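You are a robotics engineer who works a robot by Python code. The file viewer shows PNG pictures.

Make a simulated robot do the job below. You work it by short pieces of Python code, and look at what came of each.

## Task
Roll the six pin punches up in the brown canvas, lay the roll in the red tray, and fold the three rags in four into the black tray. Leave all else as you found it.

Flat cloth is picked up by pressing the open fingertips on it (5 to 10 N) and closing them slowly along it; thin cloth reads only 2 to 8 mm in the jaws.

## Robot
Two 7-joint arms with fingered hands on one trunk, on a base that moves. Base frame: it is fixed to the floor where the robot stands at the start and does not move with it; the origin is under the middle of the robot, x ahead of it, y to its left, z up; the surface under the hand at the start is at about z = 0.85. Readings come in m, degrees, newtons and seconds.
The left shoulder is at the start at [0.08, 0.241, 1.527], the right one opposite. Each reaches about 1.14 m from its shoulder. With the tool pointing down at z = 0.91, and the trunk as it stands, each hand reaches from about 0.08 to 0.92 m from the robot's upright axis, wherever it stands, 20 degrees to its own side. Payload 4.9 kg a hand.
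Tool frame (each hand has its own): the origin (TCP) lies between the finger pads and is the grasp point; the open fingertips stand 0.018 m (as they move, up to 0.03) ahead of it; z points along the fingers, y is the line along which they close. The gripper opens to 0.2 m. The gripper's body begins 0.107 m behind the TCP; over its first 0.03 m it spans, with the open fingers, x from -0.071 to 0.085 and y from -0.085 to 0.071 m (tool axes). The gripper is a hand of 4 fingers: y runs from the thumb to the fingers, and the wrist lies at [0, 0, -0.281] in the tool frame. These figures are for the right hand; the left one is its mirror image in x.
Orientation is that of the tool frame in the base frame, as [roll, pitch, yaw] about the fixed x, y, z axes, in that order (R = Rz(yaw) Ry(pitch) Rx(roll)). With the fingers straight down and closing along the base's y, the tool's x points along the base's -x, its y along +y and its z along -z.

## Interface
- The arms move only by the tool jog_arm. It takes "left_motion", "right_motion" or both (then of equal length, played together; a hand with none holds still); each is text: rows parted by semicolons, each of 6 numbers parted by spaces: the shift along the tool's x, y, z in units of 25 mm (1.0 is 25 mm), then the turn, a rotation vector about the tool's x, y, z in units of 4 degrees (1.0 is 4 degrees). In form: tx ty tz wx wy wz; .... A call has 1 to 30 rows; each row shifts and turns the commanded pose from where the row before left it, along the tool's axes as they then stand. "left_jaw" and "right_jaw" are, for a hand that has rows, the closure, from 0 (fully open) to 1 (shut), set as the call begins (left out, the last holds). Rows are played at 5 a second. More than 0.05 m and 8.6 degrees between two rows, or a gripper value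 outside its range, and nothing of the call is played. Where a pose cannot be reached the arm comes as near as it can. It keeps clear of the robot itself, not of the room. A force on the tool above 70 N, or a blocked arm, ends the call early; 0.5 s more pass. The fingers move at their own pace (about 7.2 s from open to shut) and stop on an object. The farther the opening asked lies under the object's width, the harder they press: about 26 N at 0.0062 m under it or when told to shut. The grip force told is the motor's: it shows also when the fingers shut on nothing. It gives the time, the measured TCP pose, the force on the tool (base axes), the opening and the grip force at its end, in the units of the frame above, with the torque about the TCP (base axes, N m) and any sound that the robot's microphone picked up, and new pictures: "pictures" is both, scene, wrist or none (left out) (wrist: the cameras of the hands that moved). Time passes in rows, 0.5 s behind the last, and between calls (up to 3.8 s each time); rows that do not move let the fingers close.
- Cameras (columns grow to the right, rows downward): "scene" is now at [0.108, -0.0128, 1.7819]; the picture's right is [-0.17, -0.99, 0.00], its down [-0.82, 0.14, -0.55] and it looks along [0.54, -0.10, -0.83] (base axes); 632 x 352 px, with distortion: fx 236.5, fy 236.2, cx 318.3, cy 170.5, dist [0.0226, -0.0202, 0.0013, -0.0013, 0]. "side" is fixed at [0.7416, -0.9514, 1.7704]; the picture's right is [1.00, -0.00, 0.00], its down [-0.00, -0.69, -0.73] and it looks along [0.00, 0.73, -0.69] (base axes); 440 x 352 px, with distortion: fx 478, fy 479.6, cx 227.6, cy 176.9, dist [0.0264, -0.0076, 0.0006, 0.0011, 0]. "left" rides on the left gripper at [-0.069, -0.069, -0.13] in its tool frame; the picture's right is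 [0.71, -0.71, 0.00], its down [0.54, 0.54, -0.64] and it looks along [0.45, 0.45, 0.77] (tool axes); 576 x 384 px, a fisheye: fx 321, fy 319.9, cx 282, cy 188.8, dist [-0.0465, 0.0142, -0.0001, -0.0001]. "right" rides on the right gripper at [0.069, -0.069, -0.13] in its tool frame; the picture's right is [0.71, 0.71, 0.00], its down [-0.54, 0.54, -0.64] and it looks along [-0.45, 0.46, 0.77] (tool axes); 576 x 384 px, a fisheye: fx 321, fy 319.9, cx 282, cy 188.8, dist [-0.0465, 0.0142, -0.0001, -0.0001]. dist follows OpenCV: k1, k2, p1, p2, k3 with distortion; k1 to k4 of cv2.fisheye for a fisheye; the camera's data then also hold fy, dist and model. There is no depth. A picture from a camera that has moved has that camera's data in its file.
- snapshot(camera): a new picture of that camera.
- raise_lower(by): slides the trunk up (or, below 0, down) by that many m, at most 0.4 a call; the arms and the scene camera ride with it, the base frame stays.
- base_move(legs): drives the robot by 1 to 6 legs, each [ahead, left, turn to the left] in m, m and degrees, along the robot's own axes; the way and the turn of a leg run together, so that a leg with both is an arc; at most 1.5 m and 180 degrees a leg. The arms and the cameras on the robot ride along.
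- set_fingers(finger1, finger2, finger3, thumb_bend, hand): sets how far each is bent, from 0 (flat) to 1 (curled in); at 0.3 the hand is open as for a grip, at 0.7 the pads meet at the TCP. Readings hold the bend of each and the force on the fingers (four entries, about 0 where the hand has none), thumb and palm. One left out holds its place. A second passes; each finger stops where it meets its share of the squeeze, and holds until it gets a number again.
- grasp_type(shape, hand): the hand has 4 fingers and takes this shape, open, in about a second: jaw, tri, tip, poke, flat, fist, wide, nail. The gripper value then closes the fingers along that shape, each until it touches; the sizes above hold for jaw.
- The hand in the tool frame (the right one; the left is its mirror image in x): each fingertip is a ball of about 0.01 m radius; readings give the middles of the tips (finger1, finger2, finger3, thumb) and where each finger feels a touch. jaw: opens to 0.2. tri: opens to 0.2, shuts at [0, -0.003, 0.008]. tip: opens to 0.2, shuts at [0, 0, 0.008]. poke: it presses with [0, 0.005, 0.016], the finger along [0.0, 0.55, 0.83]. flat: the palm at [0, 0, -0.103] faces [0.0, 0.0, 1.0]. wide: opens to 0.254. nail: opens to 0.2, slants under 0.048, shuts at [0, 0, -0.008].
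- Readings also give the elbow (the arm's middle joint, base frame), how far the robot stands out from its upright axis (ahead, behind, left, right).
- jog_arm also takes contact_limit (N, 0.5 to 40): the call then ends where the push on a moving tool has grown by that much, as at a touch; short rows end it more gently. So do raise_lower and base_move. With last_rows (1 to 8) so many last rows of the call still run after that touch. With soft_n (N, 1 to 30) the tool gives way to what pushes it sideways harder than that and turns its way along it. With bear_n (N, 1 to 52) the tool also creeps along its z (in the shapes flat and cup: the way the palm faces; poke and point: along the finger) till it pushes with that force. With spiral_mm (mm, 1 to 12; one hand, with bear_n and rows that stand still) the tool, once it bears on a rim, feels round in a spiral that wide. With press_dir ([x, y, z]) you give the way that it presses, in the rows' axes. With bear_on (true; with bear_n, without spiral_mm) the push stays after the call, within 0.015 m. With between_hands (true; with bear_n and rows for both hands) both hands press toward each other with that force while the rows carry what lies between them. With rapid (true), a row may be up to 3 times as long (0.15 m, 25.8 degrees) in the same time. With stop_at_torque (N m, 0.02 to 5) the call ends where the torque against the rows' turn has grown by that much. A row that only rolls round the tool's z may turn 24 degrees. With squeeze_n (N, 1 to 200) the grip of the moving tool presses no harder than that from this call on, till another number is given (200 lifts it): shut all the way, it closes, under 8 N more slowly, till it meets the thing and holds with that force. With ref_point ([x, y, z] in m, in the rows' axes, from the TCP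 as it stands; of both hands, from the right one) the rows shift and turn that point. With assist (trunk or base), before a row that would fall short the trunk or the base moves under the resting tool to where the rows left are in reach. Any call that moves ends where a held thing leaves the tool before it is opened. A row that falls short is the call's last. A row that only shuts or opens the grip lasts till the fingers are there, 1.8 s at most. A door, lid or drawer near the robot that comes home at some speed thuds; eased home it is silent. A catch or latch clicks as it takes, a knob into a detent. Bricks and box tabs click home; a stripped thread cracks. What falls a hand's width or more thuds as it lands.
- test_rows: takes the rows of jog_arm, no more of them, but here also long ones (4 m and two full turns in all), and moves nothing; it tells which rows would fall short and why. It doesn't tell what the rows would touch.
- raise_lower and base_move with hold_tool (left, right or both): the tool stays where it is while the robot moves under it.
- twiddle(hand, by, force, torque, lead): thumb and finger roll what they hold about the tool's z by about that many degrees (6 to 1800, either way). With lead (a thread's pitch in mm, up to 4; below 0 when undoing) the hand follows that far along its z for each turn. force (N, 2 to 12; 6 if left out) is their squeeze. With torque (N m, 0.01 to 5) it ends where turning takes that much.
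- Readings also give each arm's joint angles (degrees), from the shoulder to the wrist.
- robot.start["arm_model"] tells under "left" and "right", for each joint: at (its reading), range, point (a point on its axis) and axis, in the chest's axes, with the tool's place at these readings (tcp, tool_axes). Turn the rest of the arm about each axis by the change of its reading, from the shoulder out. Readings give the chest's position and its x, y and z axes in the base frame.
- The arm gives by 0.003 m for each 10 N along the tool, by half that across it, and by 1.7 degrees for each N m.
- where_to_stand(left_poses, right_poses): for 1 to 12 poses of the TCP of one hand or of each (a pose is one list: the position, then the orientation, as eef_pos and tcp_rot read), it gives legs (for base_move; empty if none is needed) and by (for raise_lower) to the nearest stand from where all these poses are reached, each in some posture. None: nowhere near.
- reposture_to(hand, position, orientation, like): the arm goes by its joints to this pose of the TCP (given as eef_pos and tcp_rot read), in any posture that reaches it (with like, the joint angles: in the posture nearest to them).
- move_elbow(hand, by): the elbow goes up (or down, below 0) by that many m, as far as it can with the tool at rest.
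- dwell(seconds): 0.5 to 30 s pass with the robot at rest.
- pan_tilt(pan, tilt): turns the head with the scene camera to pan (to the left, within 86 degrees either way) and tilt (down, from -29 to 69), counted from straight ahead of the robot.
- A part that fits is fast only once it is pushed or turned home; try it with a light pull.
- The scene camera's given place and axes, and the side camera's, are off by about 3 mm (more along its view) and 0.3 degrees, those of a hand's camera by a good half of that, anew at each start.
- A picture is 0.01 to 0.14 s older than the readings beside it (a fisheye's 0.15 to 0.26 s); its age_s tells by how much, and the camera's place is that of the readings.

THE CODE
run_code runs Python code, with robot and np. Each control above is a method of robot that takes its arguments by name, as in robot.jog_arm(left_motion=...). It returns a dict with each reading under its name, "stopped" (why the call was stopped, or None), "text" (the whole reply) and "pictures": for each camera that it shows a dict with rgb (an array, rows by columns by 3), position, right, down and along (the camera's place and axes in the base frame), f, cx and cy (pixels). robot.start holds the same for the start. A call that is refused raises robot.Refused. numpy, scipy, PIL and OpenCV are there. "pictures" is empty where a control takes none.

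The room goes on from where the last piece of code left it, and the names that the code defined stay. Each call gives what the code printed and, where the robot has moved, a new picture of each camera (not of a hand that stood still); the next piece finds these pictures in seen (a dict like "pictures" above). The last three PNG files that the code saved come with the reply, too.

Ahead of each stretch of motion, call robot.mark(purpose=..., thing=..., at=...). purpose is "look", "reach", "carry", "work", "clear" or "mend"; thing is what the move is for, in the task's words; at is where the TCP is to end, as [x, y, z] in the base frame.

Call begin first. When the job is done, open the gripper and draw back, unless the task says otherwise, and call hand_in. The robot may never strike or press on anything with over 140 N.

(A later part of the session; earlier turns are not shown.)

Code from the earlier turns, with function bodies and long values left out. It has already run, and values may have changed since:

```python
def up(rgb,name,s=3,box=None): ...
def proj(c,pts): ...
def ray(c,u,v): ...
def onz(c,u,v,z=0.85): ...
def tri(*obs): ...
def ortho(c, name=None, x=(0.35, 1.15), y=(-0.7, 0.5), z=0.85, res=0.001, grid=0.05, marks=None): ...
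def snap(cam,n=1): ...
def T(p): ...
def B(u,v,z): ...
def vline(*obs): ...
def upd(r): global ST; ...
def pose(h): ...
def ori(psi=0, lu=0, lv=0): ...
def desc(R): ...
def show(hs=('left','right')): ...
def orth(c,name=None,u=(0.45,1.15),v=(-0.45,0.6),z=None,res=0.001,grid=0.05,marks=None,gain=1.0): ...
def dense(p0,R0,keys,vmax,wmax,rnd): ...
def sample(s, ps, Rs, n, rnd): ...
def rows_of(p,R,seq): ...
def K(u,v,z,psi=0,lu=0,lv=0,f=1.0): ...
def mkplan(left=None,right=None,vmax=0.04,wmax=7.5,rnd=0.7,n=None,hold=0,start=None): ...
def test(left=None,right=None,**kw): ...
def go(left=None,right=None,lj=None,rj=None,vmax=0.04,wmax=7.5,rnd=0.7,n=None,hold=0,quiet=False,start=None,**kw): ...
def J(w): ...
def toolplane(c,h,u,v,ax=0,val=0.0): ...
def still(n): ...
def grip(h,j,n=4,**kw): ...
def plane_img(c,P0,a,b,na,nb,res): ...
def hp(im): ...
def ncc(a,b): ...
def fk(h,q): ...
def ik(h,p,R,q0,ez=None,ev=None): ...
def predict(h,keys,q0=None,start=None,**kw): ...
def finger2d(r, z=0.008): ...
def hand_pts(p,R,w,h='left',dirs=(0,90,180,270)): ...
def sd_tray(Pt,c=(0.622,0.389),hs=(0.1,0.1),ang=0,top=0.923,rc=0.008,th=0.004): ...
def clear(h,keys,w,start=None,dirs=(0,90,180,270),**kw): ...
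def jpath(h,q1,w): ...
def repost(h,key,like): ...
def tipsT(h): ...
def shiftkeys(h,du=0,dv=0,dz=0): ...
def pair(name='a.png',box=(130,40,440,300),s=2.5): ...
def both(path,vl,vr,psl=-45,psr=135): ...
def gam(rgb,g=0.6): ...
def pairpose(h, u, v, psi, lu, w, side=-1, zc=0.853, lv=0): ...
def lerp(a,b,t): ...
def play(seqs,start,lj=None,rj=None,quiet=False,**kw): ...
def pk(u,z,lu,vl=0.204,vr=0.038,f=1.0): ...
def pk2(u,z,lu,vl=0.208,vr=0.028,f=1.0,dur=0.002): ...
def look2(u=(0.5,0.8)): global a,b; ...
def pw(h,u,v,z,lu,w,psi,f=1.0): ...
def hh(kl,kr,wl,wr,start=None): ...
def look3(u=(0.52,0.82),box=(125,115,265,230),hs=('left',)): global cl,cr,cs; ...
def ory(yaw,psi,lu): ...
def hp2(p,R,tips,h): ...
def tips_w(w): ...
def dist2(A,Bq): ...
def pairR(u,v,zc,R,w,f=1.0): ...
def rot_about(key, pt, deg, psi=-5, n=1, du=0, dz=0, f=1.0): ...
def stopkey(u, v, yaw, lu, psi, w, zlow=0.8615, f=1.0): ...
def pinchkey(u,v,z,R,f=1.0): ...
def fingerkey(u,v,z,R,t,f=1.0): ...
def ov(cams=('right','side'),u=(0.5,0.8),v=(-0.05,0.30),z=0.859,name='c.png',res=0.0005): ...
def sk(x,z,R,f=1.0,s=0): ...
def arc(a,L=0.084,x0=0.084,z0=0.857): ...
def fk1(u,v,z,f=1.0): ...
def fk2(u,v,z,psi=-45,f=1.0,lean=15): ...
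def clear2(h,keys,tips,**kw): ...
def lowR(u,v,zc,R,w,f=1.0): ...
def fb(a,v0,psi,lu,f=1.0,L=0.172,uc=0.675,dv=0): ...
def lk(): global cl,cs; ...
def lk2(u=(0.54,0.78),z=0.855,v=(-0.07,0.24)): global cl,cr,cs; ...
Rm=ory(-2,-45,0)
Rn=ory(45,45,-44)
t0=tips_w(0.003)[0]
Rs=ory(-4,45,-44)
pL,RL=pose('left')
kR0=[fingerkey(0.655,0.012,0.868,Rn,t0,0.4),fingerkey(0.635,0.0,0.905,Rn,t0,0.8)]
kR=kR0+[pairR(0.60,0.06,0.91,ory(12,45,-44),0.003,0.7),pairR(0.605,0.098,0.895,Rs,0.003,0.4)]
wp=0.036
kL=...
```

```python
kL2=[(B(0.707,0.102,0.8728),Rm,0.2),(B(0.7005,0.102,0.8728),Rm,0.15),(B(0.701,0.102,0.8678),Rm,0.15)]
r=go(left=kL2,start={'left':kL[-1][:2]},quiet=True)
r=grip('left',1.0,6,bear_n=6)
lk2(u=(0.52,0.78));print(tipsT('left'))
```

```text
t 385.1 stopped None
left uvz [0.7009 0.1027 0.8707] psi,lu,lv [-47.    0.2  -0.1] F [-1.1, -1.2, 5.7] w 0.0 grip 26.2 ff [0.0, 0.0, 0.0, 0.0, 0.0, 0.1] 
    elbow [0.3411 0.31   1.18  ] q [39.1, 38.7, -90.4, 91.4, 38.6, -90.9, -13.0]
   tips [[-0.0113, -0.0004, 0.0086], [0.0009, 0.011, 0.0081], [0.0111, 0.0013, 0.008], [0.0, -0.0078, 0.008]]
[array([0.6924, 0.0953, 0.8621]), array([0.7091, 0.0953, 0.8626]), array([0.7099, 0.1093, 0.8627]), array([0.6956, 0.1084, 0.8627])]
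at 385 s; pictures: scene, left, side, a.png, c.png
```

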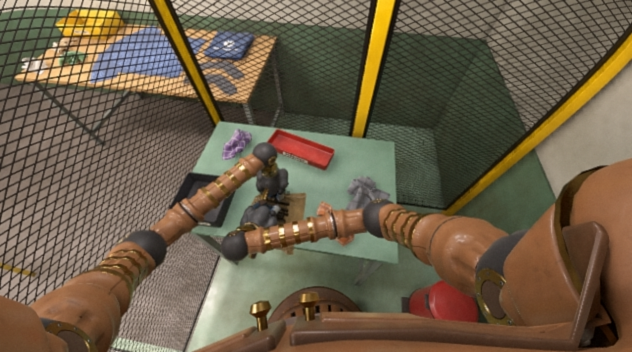

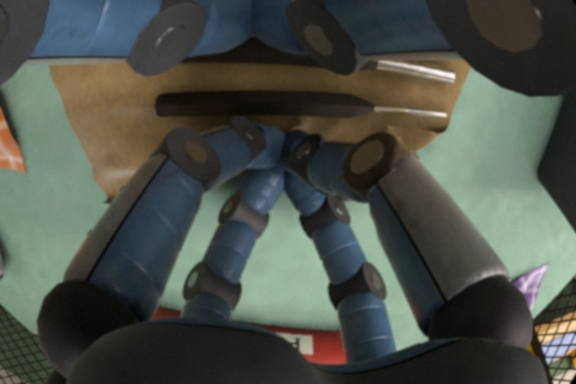

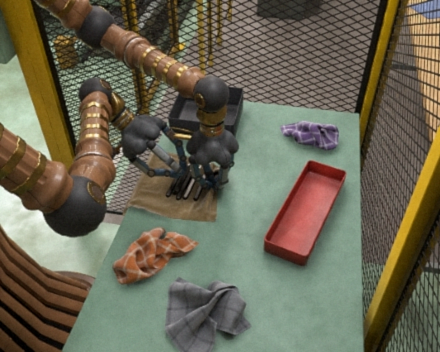

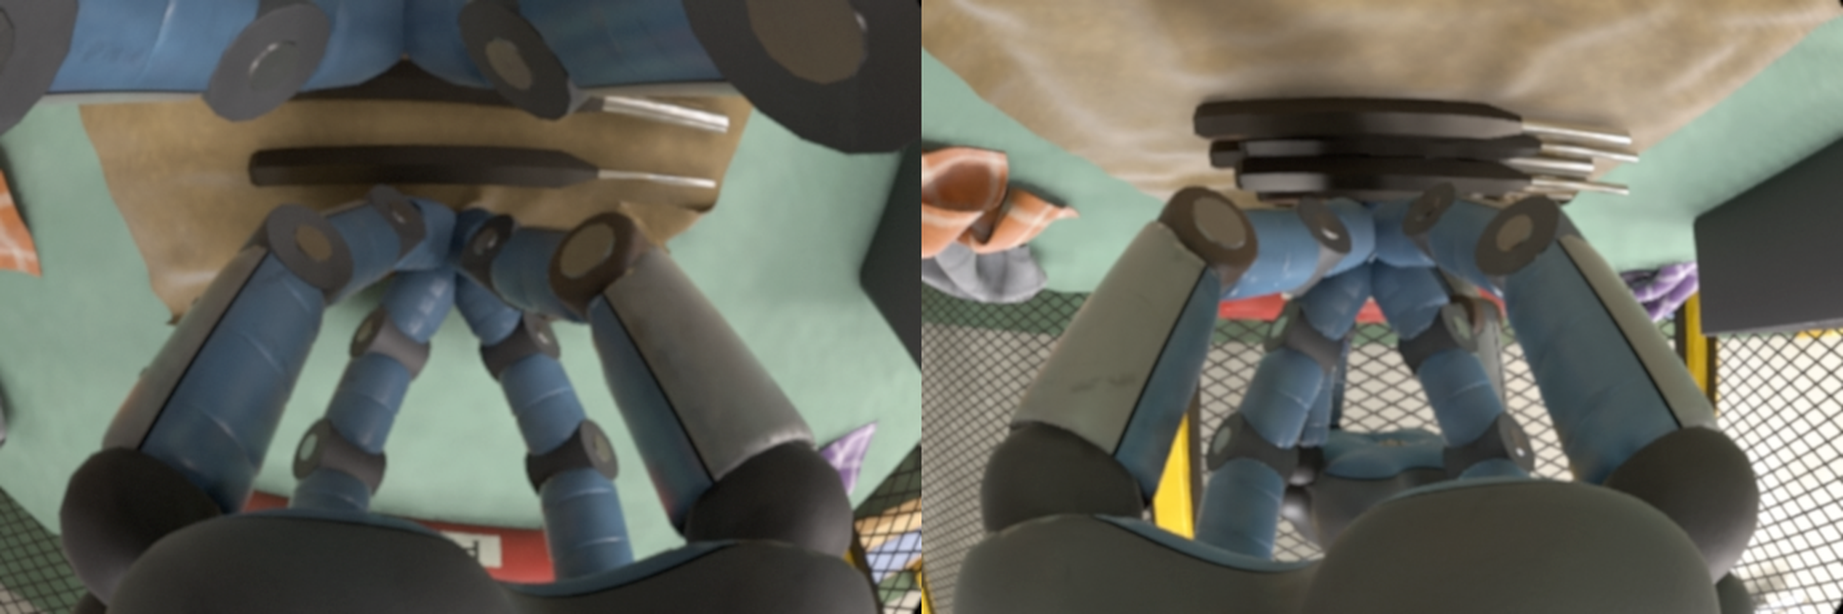

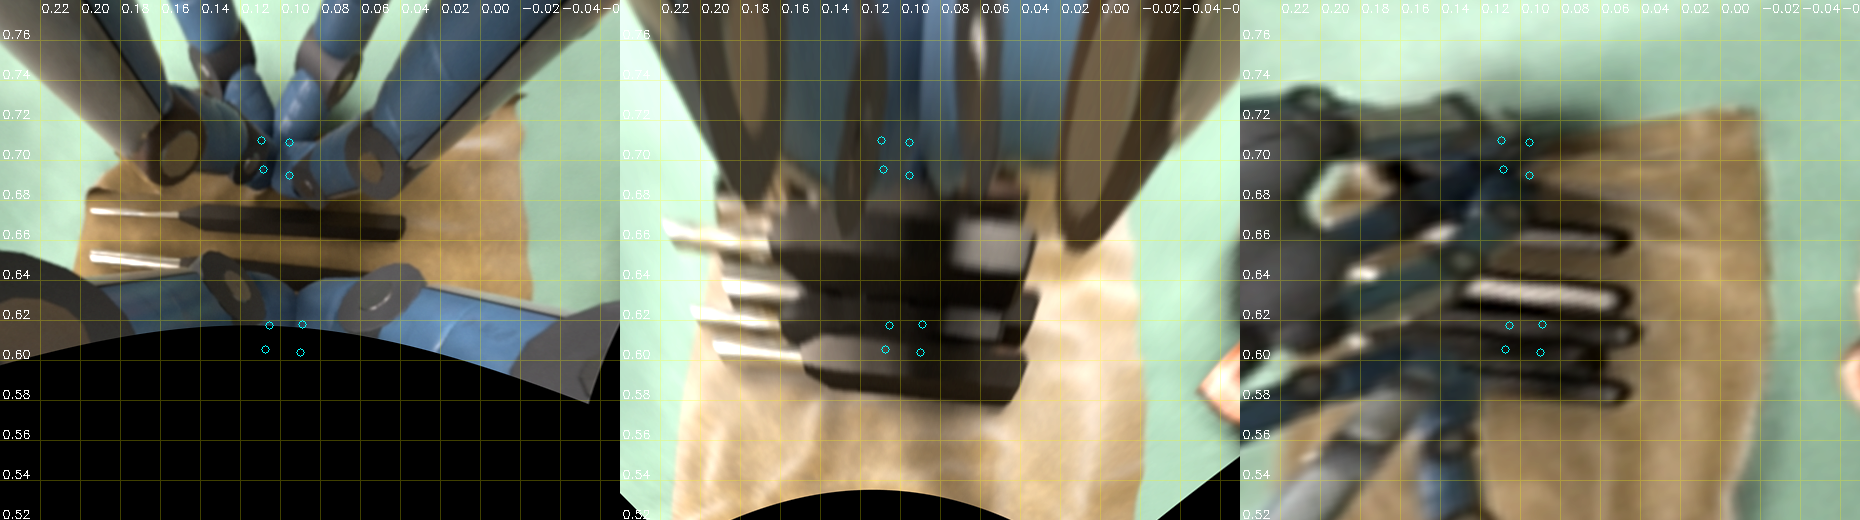

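```python
kL=[(B(0.702,0.1025,0.8735),Rm,0.05),(B(0.708,0.1025,0.8745),Rm,0.12),(B(0.766,0.1025,0.8745),Rm,0.25),(B(0.772,0.1025,0.8745),Rm,0.1)]
robot.mark(purpose='work',thing='brown canvas',at=list(map(float,kL[-1][0])))
r=go(left=kL)
lk2(u=(0.48,0.84));print(tipsT('left'),tipsT('right'))
```

```text
t 387.8 stopped None
left uvz [0.7716 0.1024 0.8723] psi,lu,lv [-47.   -0.1  -0.1] F [-2.9, -0.7, -0.3] w 0.0 grip 26.1 ff [0.0, 0.0, 0.1, 0.0, 0.1, 0.0] 
    elbow [0.4017 0.2895 1.206 ] q [27.4, 43.1, -82.1, 78.9, 42.3, -87.0, -15.7]
    err left [-0.0004 -0.0001 -0.0022] 0.1 rows 12
    ["left joints allow a turn about the tool's z of: [170.0, -120.0]", 'stops so far: 1']
[array([0.7631, 0.095 , 0.8637]), array([0.7798, 0.095 , 0.8642]), array([0.7803, 0.1091, 0.8644]), array([0.7665, 0.1081, 0.8629])] [array([0.6054, 0.1074, 0.895 ]), array([0.6176, 0.1054, 0.9072]), array([0.6177, 0.089 , 0.9065]), array([0.6039, 0.09  , 0.8952])]
at 389 s; pictures: scene, left, side, a.png, c.png
```

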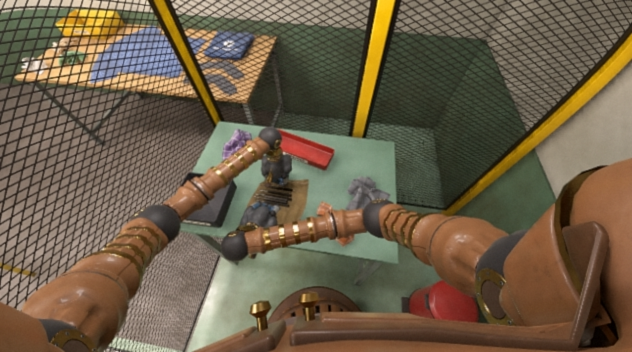

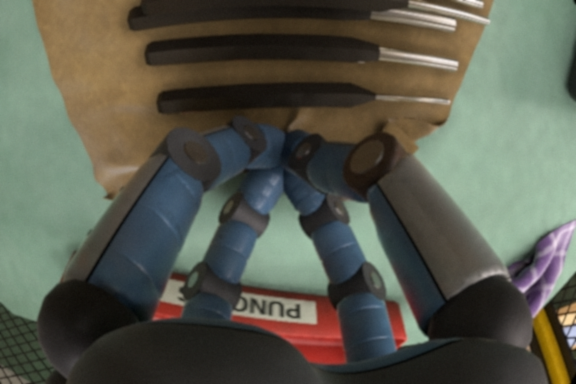

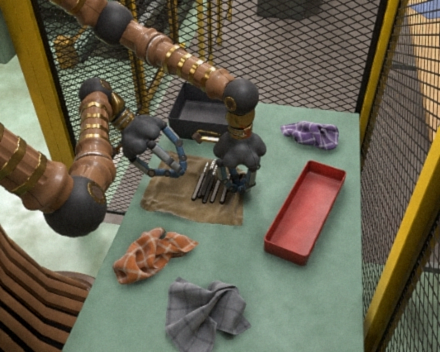

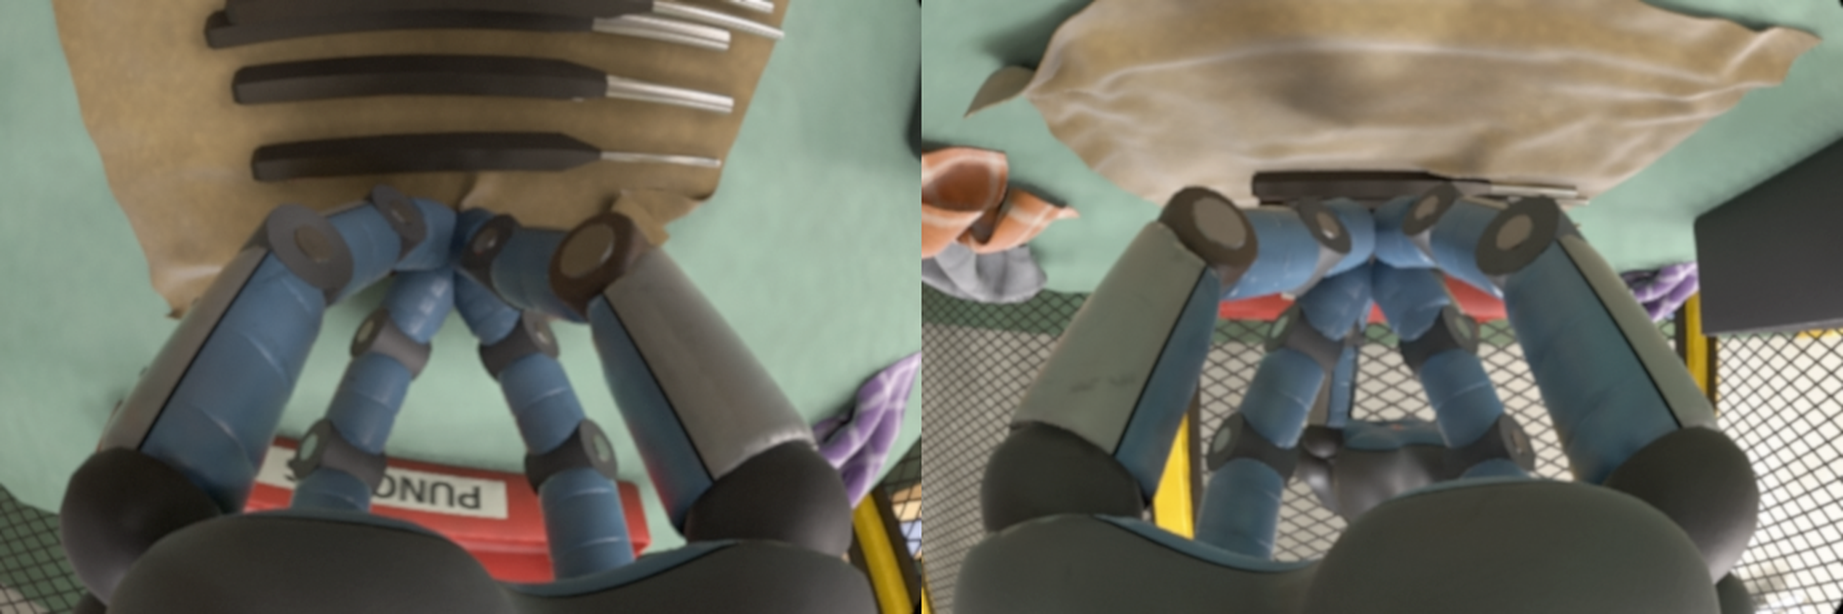

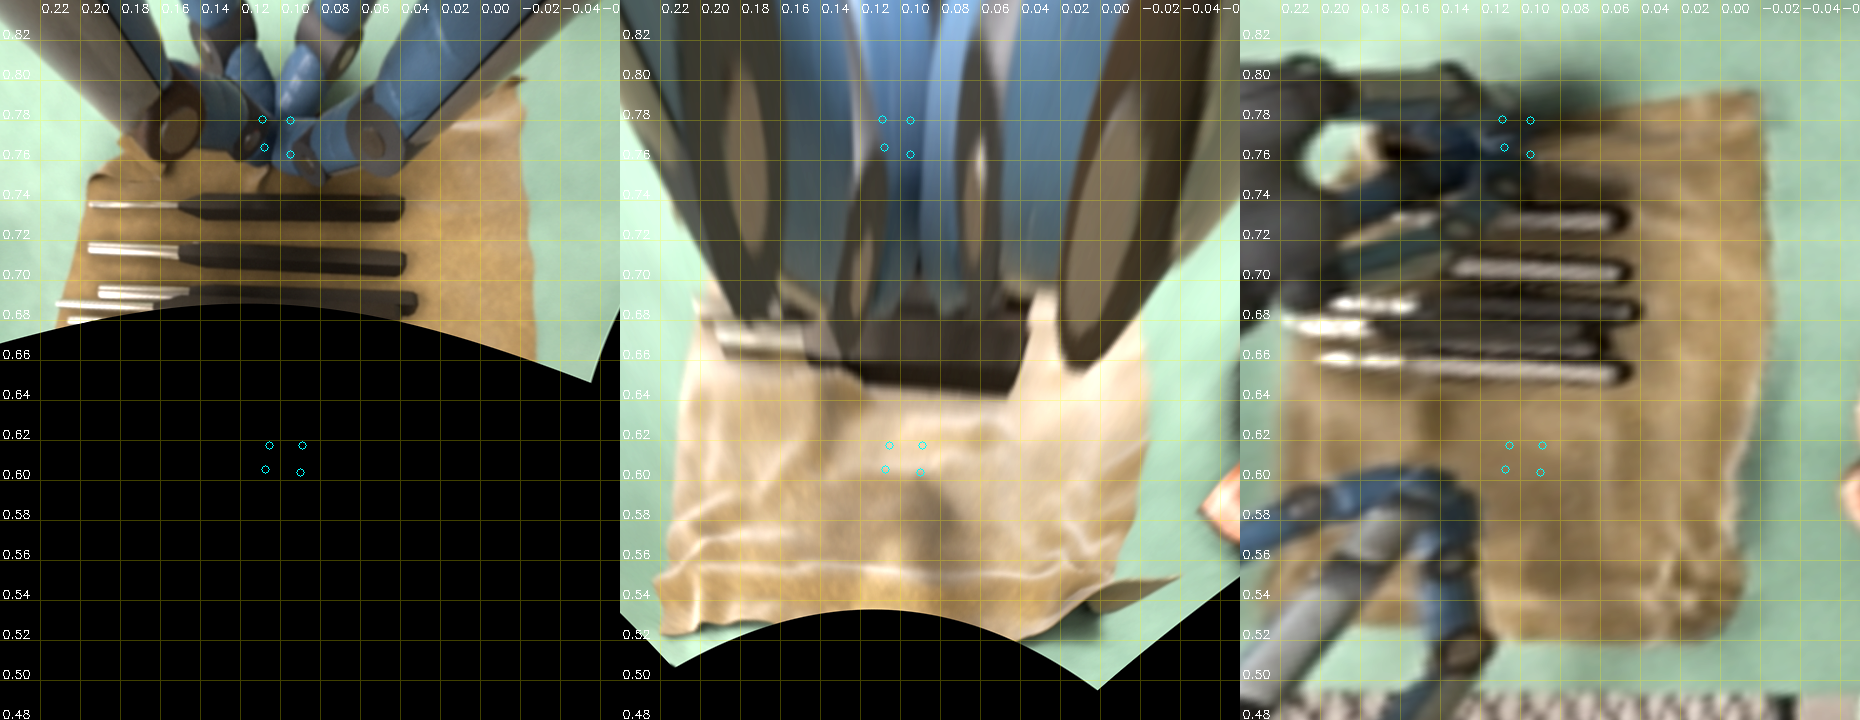

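```python
Rs=ory(-2,45,-46)
kR=[pairR(0.625,0.097,0.872,Rs,0.003,0.6),pairR(0.634,0.097,0.8640,Rs,0.003,0.3),pairR(0.652,0.097,0.8640,Rs,0.003,0.2),pairR(0.652,0.097,0.8605,Rs,0.003,0.15)]
clear('right',kR,0.003);hh(None,kR,0,0.003);predict('right',kR)
def arc(th,rad,lean,v=0.1025,f=0.3,foot=(0.713,0.852)):
    return pinchkey(foot[0]+rad*np.cos(np.radians(th)),v,foot[1]+rad*np.sin(np.radians(th)),ory(-2,-45,lean),f)
kL=[arc(25,0.060,2),arc(45,0.0605,5),arc(65,0.061,9,0.104),arc(85,0.061,13,0.105),arc(105,0.061,17,0.106)]
st={'right':kR[-1][:2]}
hh(kL,None,0,0.003,st);q=predict('left',kL)
kL3=[arc(125,0.060,0,0.107),arc(135,0.058,-25,0.108),arc(143,0.058,-50,0.108)]
predict('left',kL3,q0=q,start={'left':kL[-1][:2]});clear('left',kL3,0.03,start={'left':kL[-1][:2]})
for k in kL3: print(T(k[0]))
```

```text
right clearance mm black,red,table,lfence,bfence [128.7 228.   -1.  400.3 455.9] at rows [6 6 6 0 6]
hand-hand mm [50. 51. 51. 48. 45. 43. 43.]
right pred elbow v range -0.2911 -0.2846 end [ 0.5411 -0.291   1.1553] q [  11.   34. -102.   89.  -10.  -98.   63.] maxerr 0.0
hand-hand mm [47. 51. 50. 46. 42. 38. 30. 22. 14. 10.]
left pred elbow v range 0.2881 0.2945 end [0.4145 0.2936 1.2201] q [  26.   45.  -80.   79.   53. -104.  -14.] maxerr 0.0
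left pred elbow v range 0.2957 0.3533 end [0.1078 0.3422 1.1542] q [  89.   37. -139.  113.  -13.  -46.    6.] maxerr 0.0
left clearance mm black,red,table,lfence,bfence [118.8 139.6   9.3 392.6 335.5] at rows [31  0 31 31  0]
[0.6786 0.107  0.9091]
[0.6686 0.1081 0.9003]
[0.6606 0.1082 0.892 ]
at 389 s; pictures: none, as the robot has not moved
```

```python
robot.mark(purpose='work',thing='pin punches',at=list(map(float,kR[-1][0])))
r=go(right=kR);KRs=kR[-1]
robot.mark(purpose='work',thing='brown canvas',at=list(map(float,kL[-1][0])))
r=go(left=kL[:3])
lk2(u=(0.6,0.84));print(tipsT('left'),tipsT('right'))
up(gam(snap('side',8)['rgb'],0.7),'b.png',12,(165,140,265,230))
```

```text
t 390.3 stopped None
right uvz [0.6517 0.0977 0.8741] psi,lu,lv [ 42.9 -46.    1.8] F [-4.4, -0.6, 4.8] w 0.0056 grip 3.3 ff [0.1, 0.0, 8.1, 0.0, 0.1, 0.0] 
    elbow [ 0.539  -0.2923  1.152 ] q [11.2, 33.7, -101.5, 89.7, -10.6, -98.5, 62.7]
    err right [-0.0002  0.0007  0.0022] 0.21 rows 7
    ["right joints allow a turn about the tool's z of: [130.0, -290.0]", 'stops so far: 1']
t 392.3 stopped None
left uvz [0.7404 0.1038 0.9152] psi,lu,lv [-47.    8.8  -0.3] F [-0.6, -3.1, -1.6] w 0.0 grip 25.9 ff [0.1, 0.0, 0.0, 0.0, 0.0, 0.0] 
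    elbow [0.4146 0.2969 1.222 ] q [26.6, 45.7, -80.6, 81.1, 49.3, -97.8, -14.3]
    err left [ 0.0003 -0.0002  0.    ] 0.24 rows 7
    ["left joints allow a turn about the tool's z of: [170.0, -200.0]", 'stops so far: 1']
[array([0.7306, 0.0964, 0.908 ]), array([0.7472, 0.0964, 0.9059]), array([0.7475, 0.1103, 0.9071]), array([0.7337, 0.1093, 0.9084])] [array([0.6547, 0.1068, 0.8629]), array([0.6649, 0.1065, 0.8754]), array([0.6646, 0.0901, 0.8762]), array([0.6513, 0.0903, 0.8632])]
at 393 s; pictures: scene, right, left, side, a.png, c.png, b.png
```

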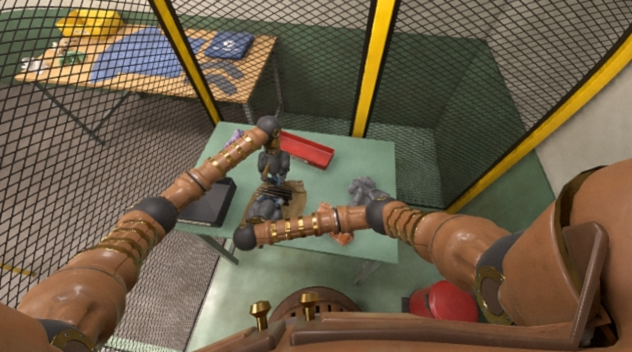

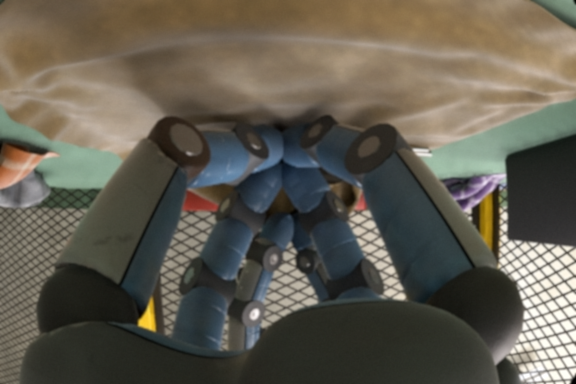

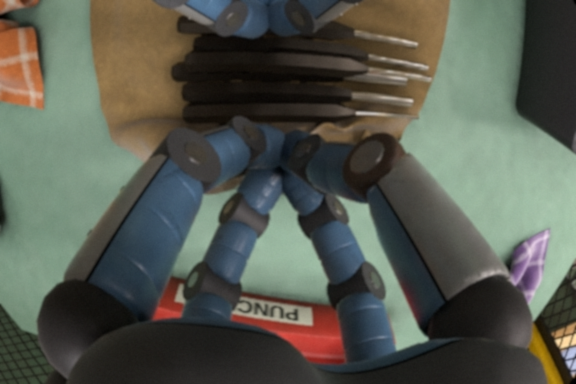

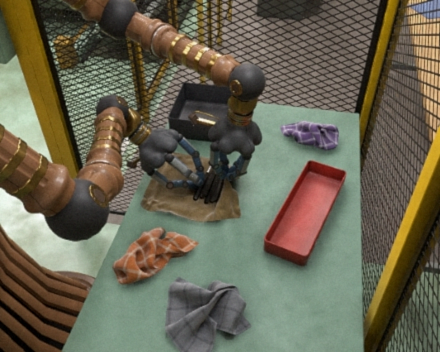

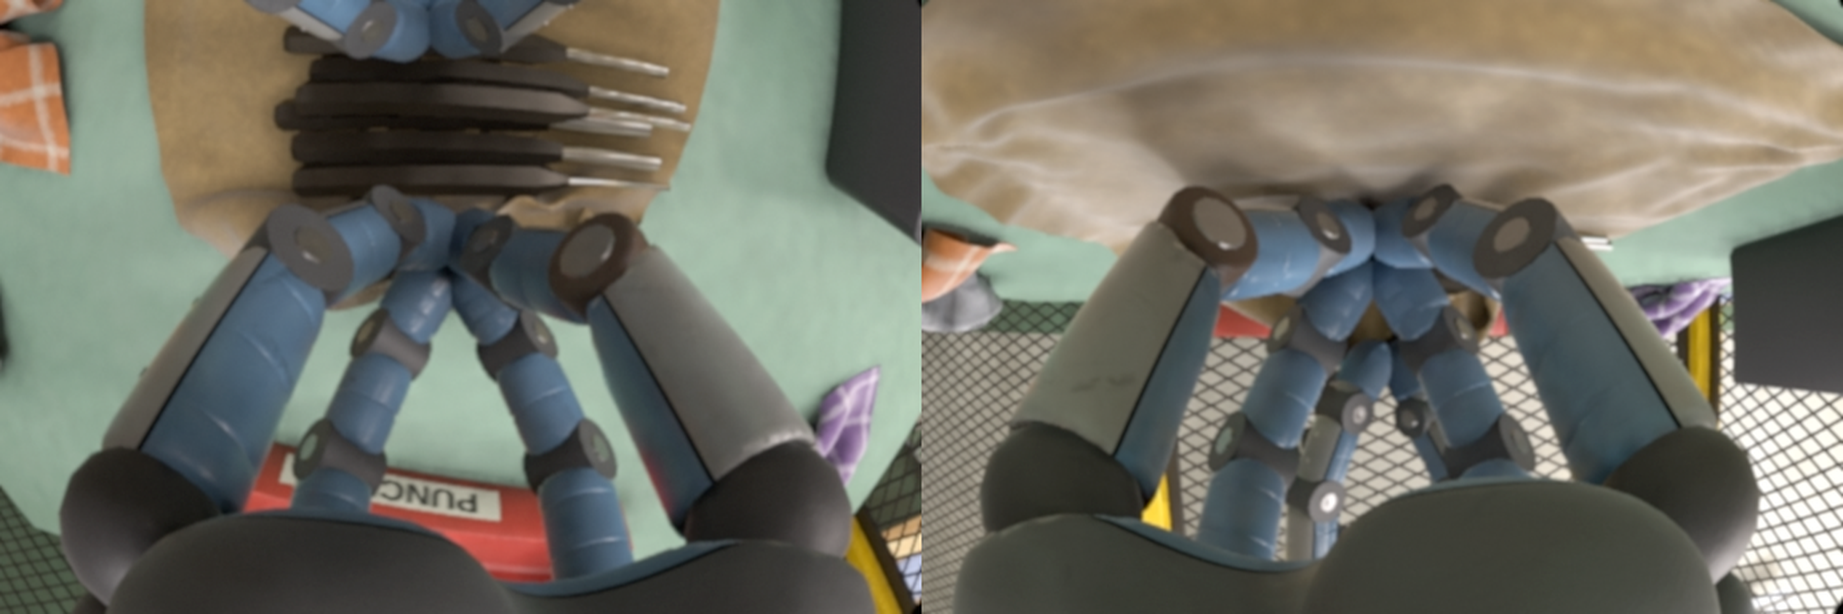

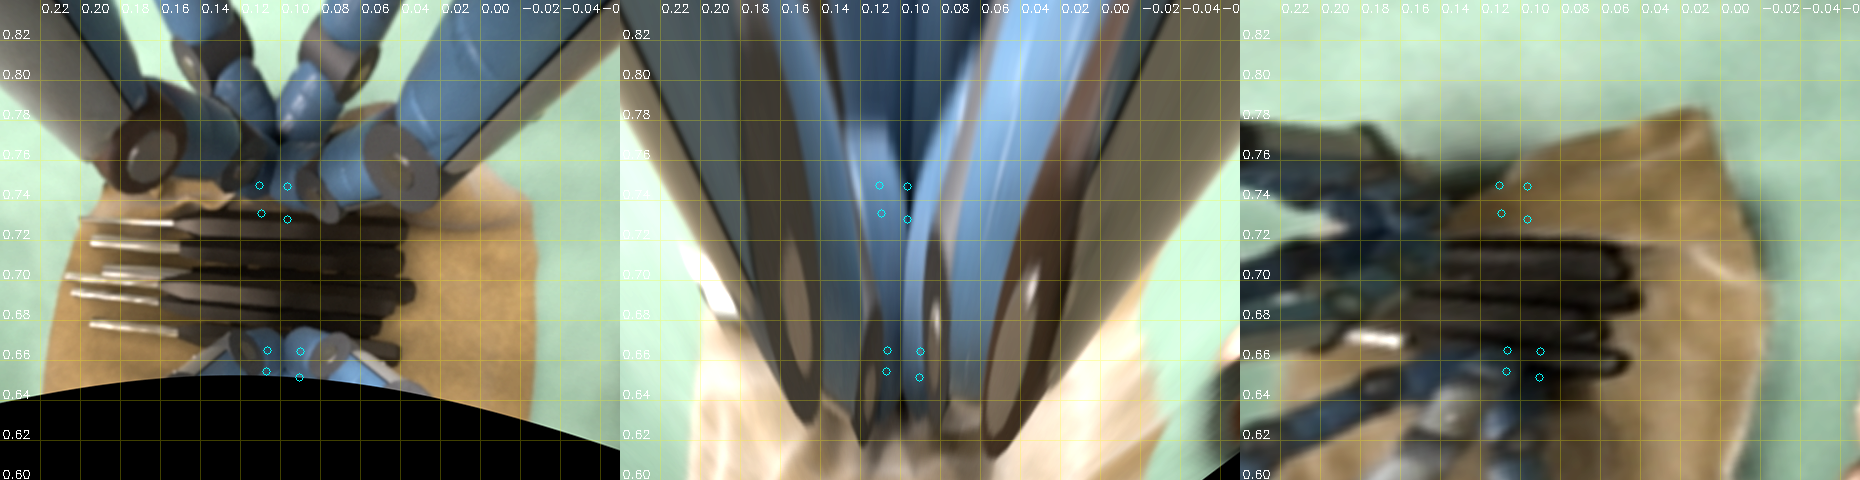

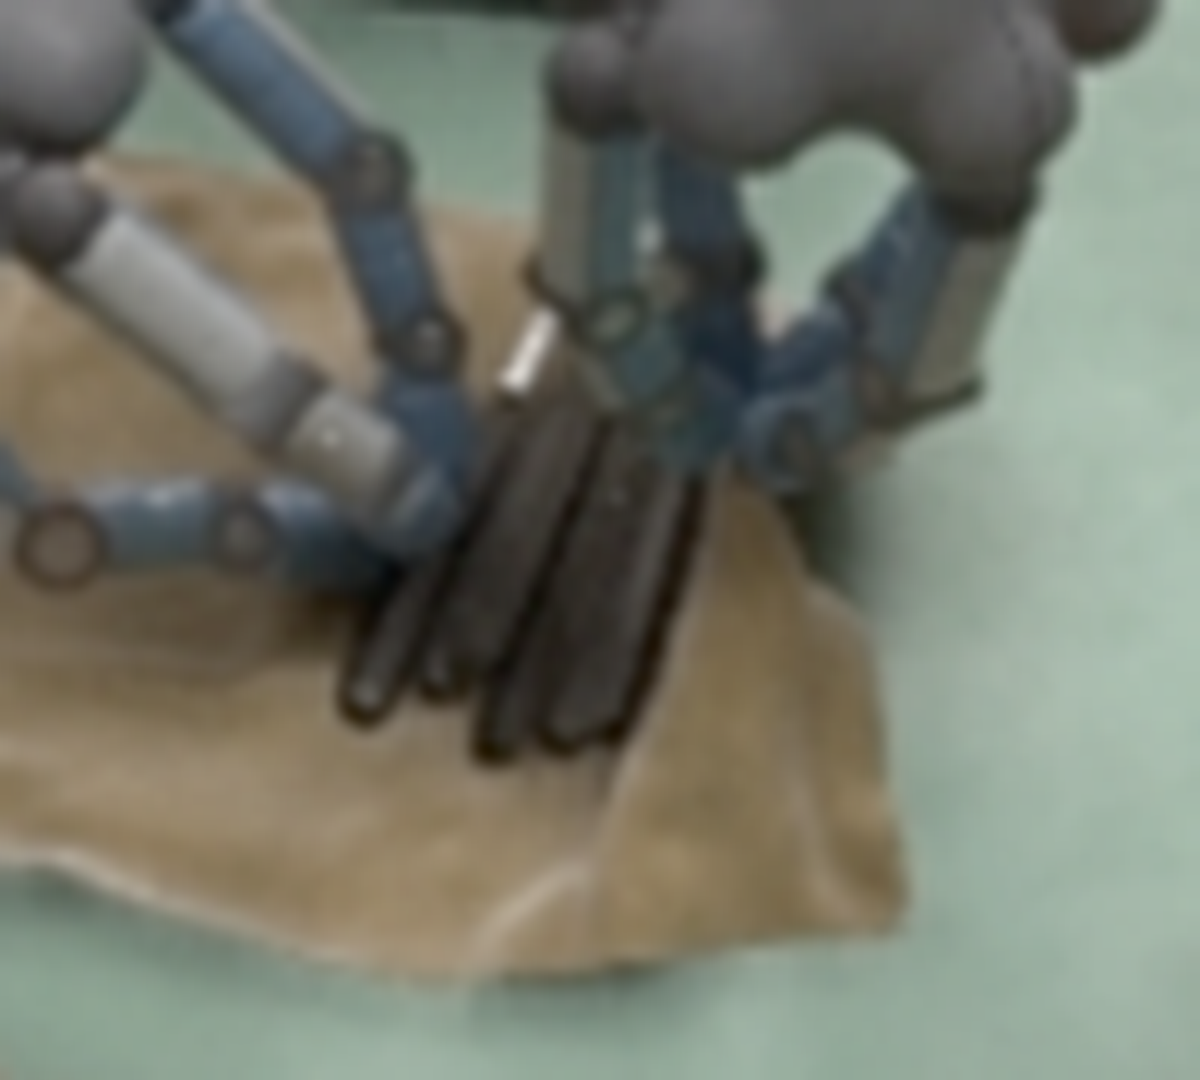

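```python
r=go(left=kL[3:])
lk2(u=(0.6,0.84));print(tipsT('left'),tipsT('right'))
up(gam(snap('side',8)['rgb'],0.7),'b.png',12,(165,140,265,230))
```

```text
t 394.2 stopped None
left uvz [0.7001 0.1067 0.9188] psi,lu,lv [-47.   17.5  -0.8] F [2.2, -1.5, -1.7] w 0.0 grip 26.2 ff [0.0, 0.0, 0.0, 0.0, 0.1, 0.0] 
    elbow [0.4141 0.2938 1.22  ] q [26.3, 45.4, -80.3, 80.2, 53.0, -105.0, -13.9]
    err left [0.0006 0.0008 0.0002] 0.52 rows 6
    ["left joints allow a turn about the tool's z of: [160.0, -190.0]", 'stops so far: 1']
[array([0.6899, 0.0994, 0.914 ]), array([0.7054, 0.0994, 0.9085]), array([0.7059, 0.1133, 0.9097]), array([0.6925, 0.1123, 0.9131])] [array([0.653 , 0.1065, 0.8625]), array([0.6643, 0.1067, 0.8754]), array([0.664 , 0.0903, 0.8763]), array([0.6506, 0.0905, 0.8633])]
at 394 s; pictures: scene, left, side, a.png, c.png, b.png
```

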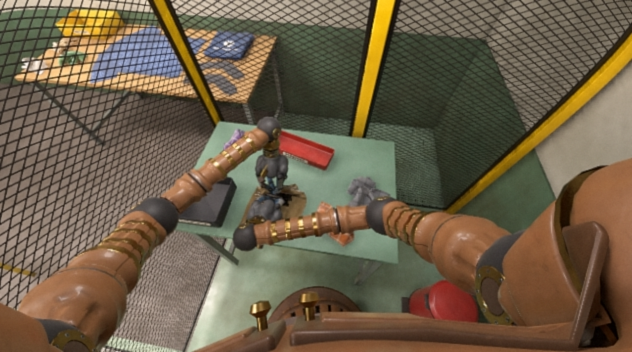

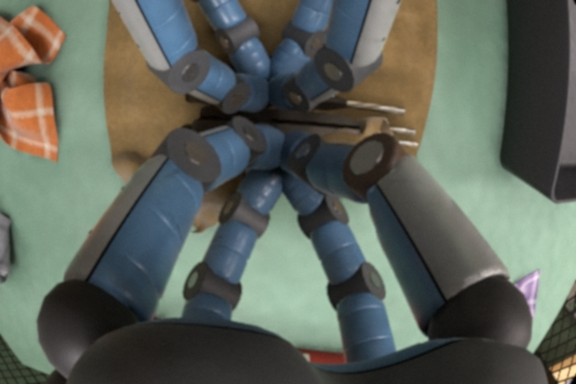

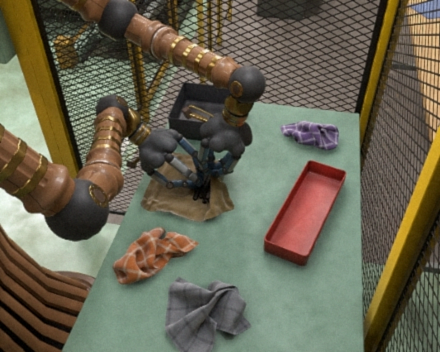

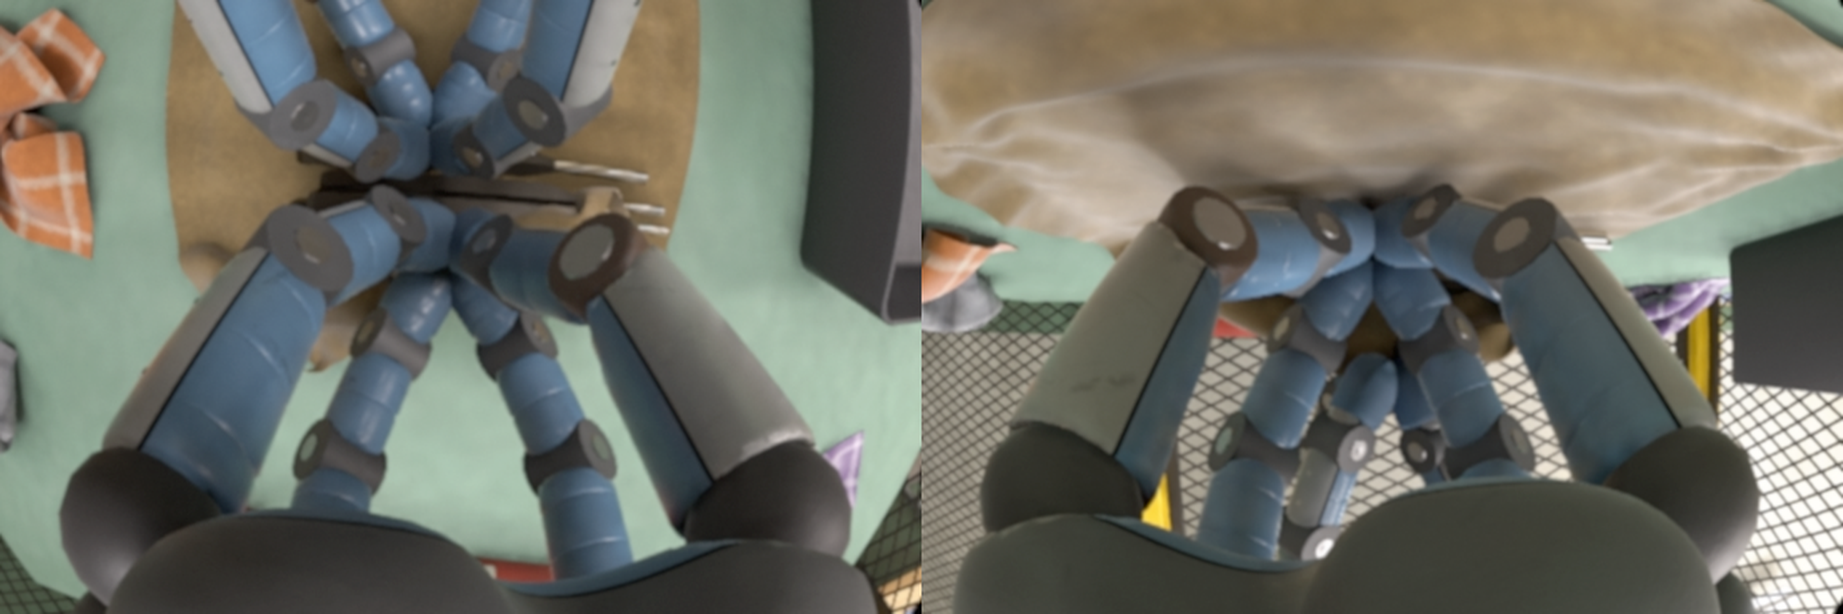

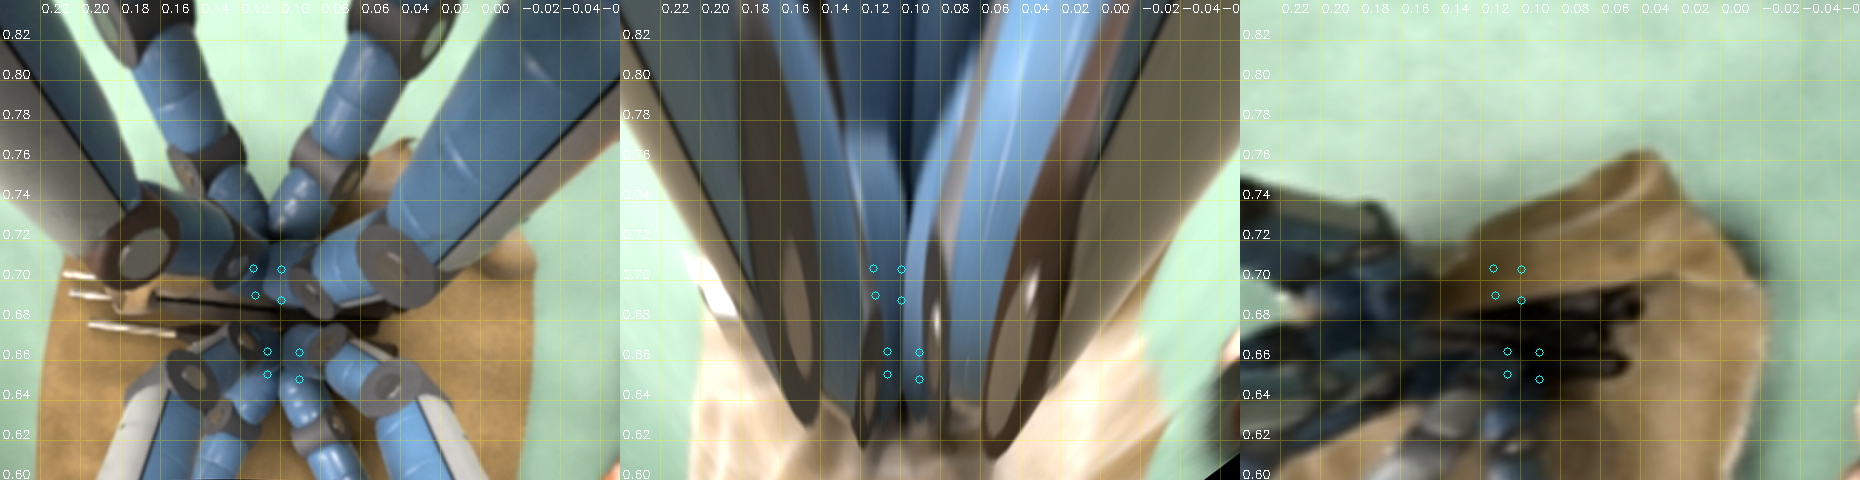

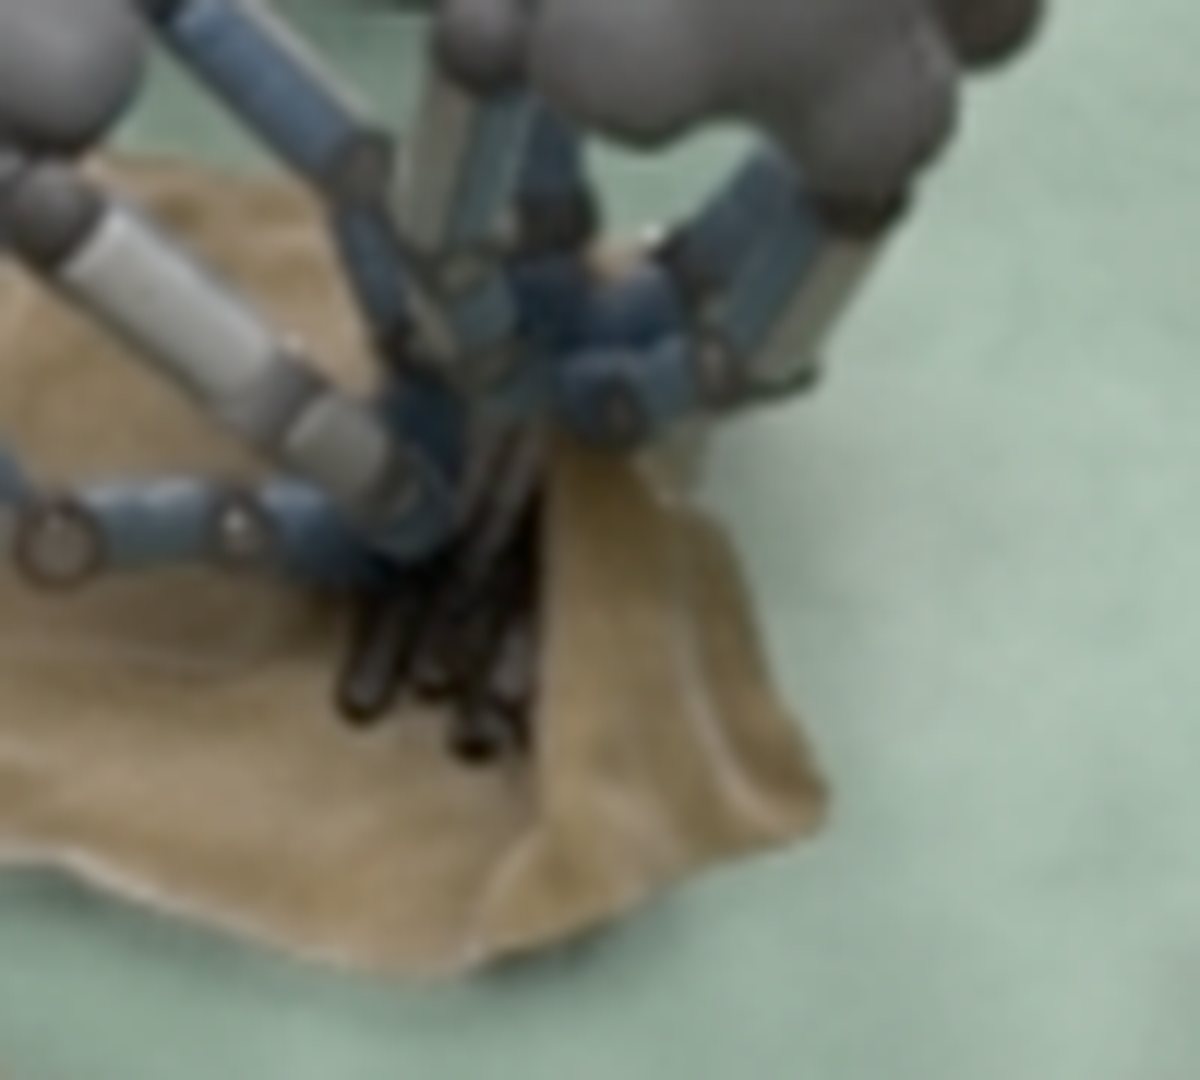

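```python
cs=snap('side',30);im=cs['rgb'].astype(float)
up(np.clip((im/255)**0.5*255*1.25,0,255).astype(np.uint8),'b.png',30,(188,175,222,210))
sc=snap('scene',30);im=sc['rgb'].astype(float)
up(np.clip((im/255)**0.55*255*1.15,0,255).astype(np.uint8),'a.png',18,(250,175,315,225))
for nm,(u_,v_,z_) in dict(A=(0.665,0.04,0.8585),B=(0.678,0.052,0.8585),C=(0.691,0.035,0.8585),F=(0.704,0.04,0.8585),E=(0.684,0.047,0.870),Dtop=(0.697,0.04,0.870),Dlow=(0.717,0.04,0.8585)).items():
    p=proj(cs,np.array([B(u_-0.006,v_+0.005,z_)]))[0];print(nm,((p-[188,175]+0.5)*30).round())
```

```text
A [206. 746.]
B [380. 668.]
C [482. 825.]
F [639. 803.]
E [429. 626.]
Dtop [557. 701.]
Dlow [784. 822.]
at 394 s; pictures: b.png, a.png
```

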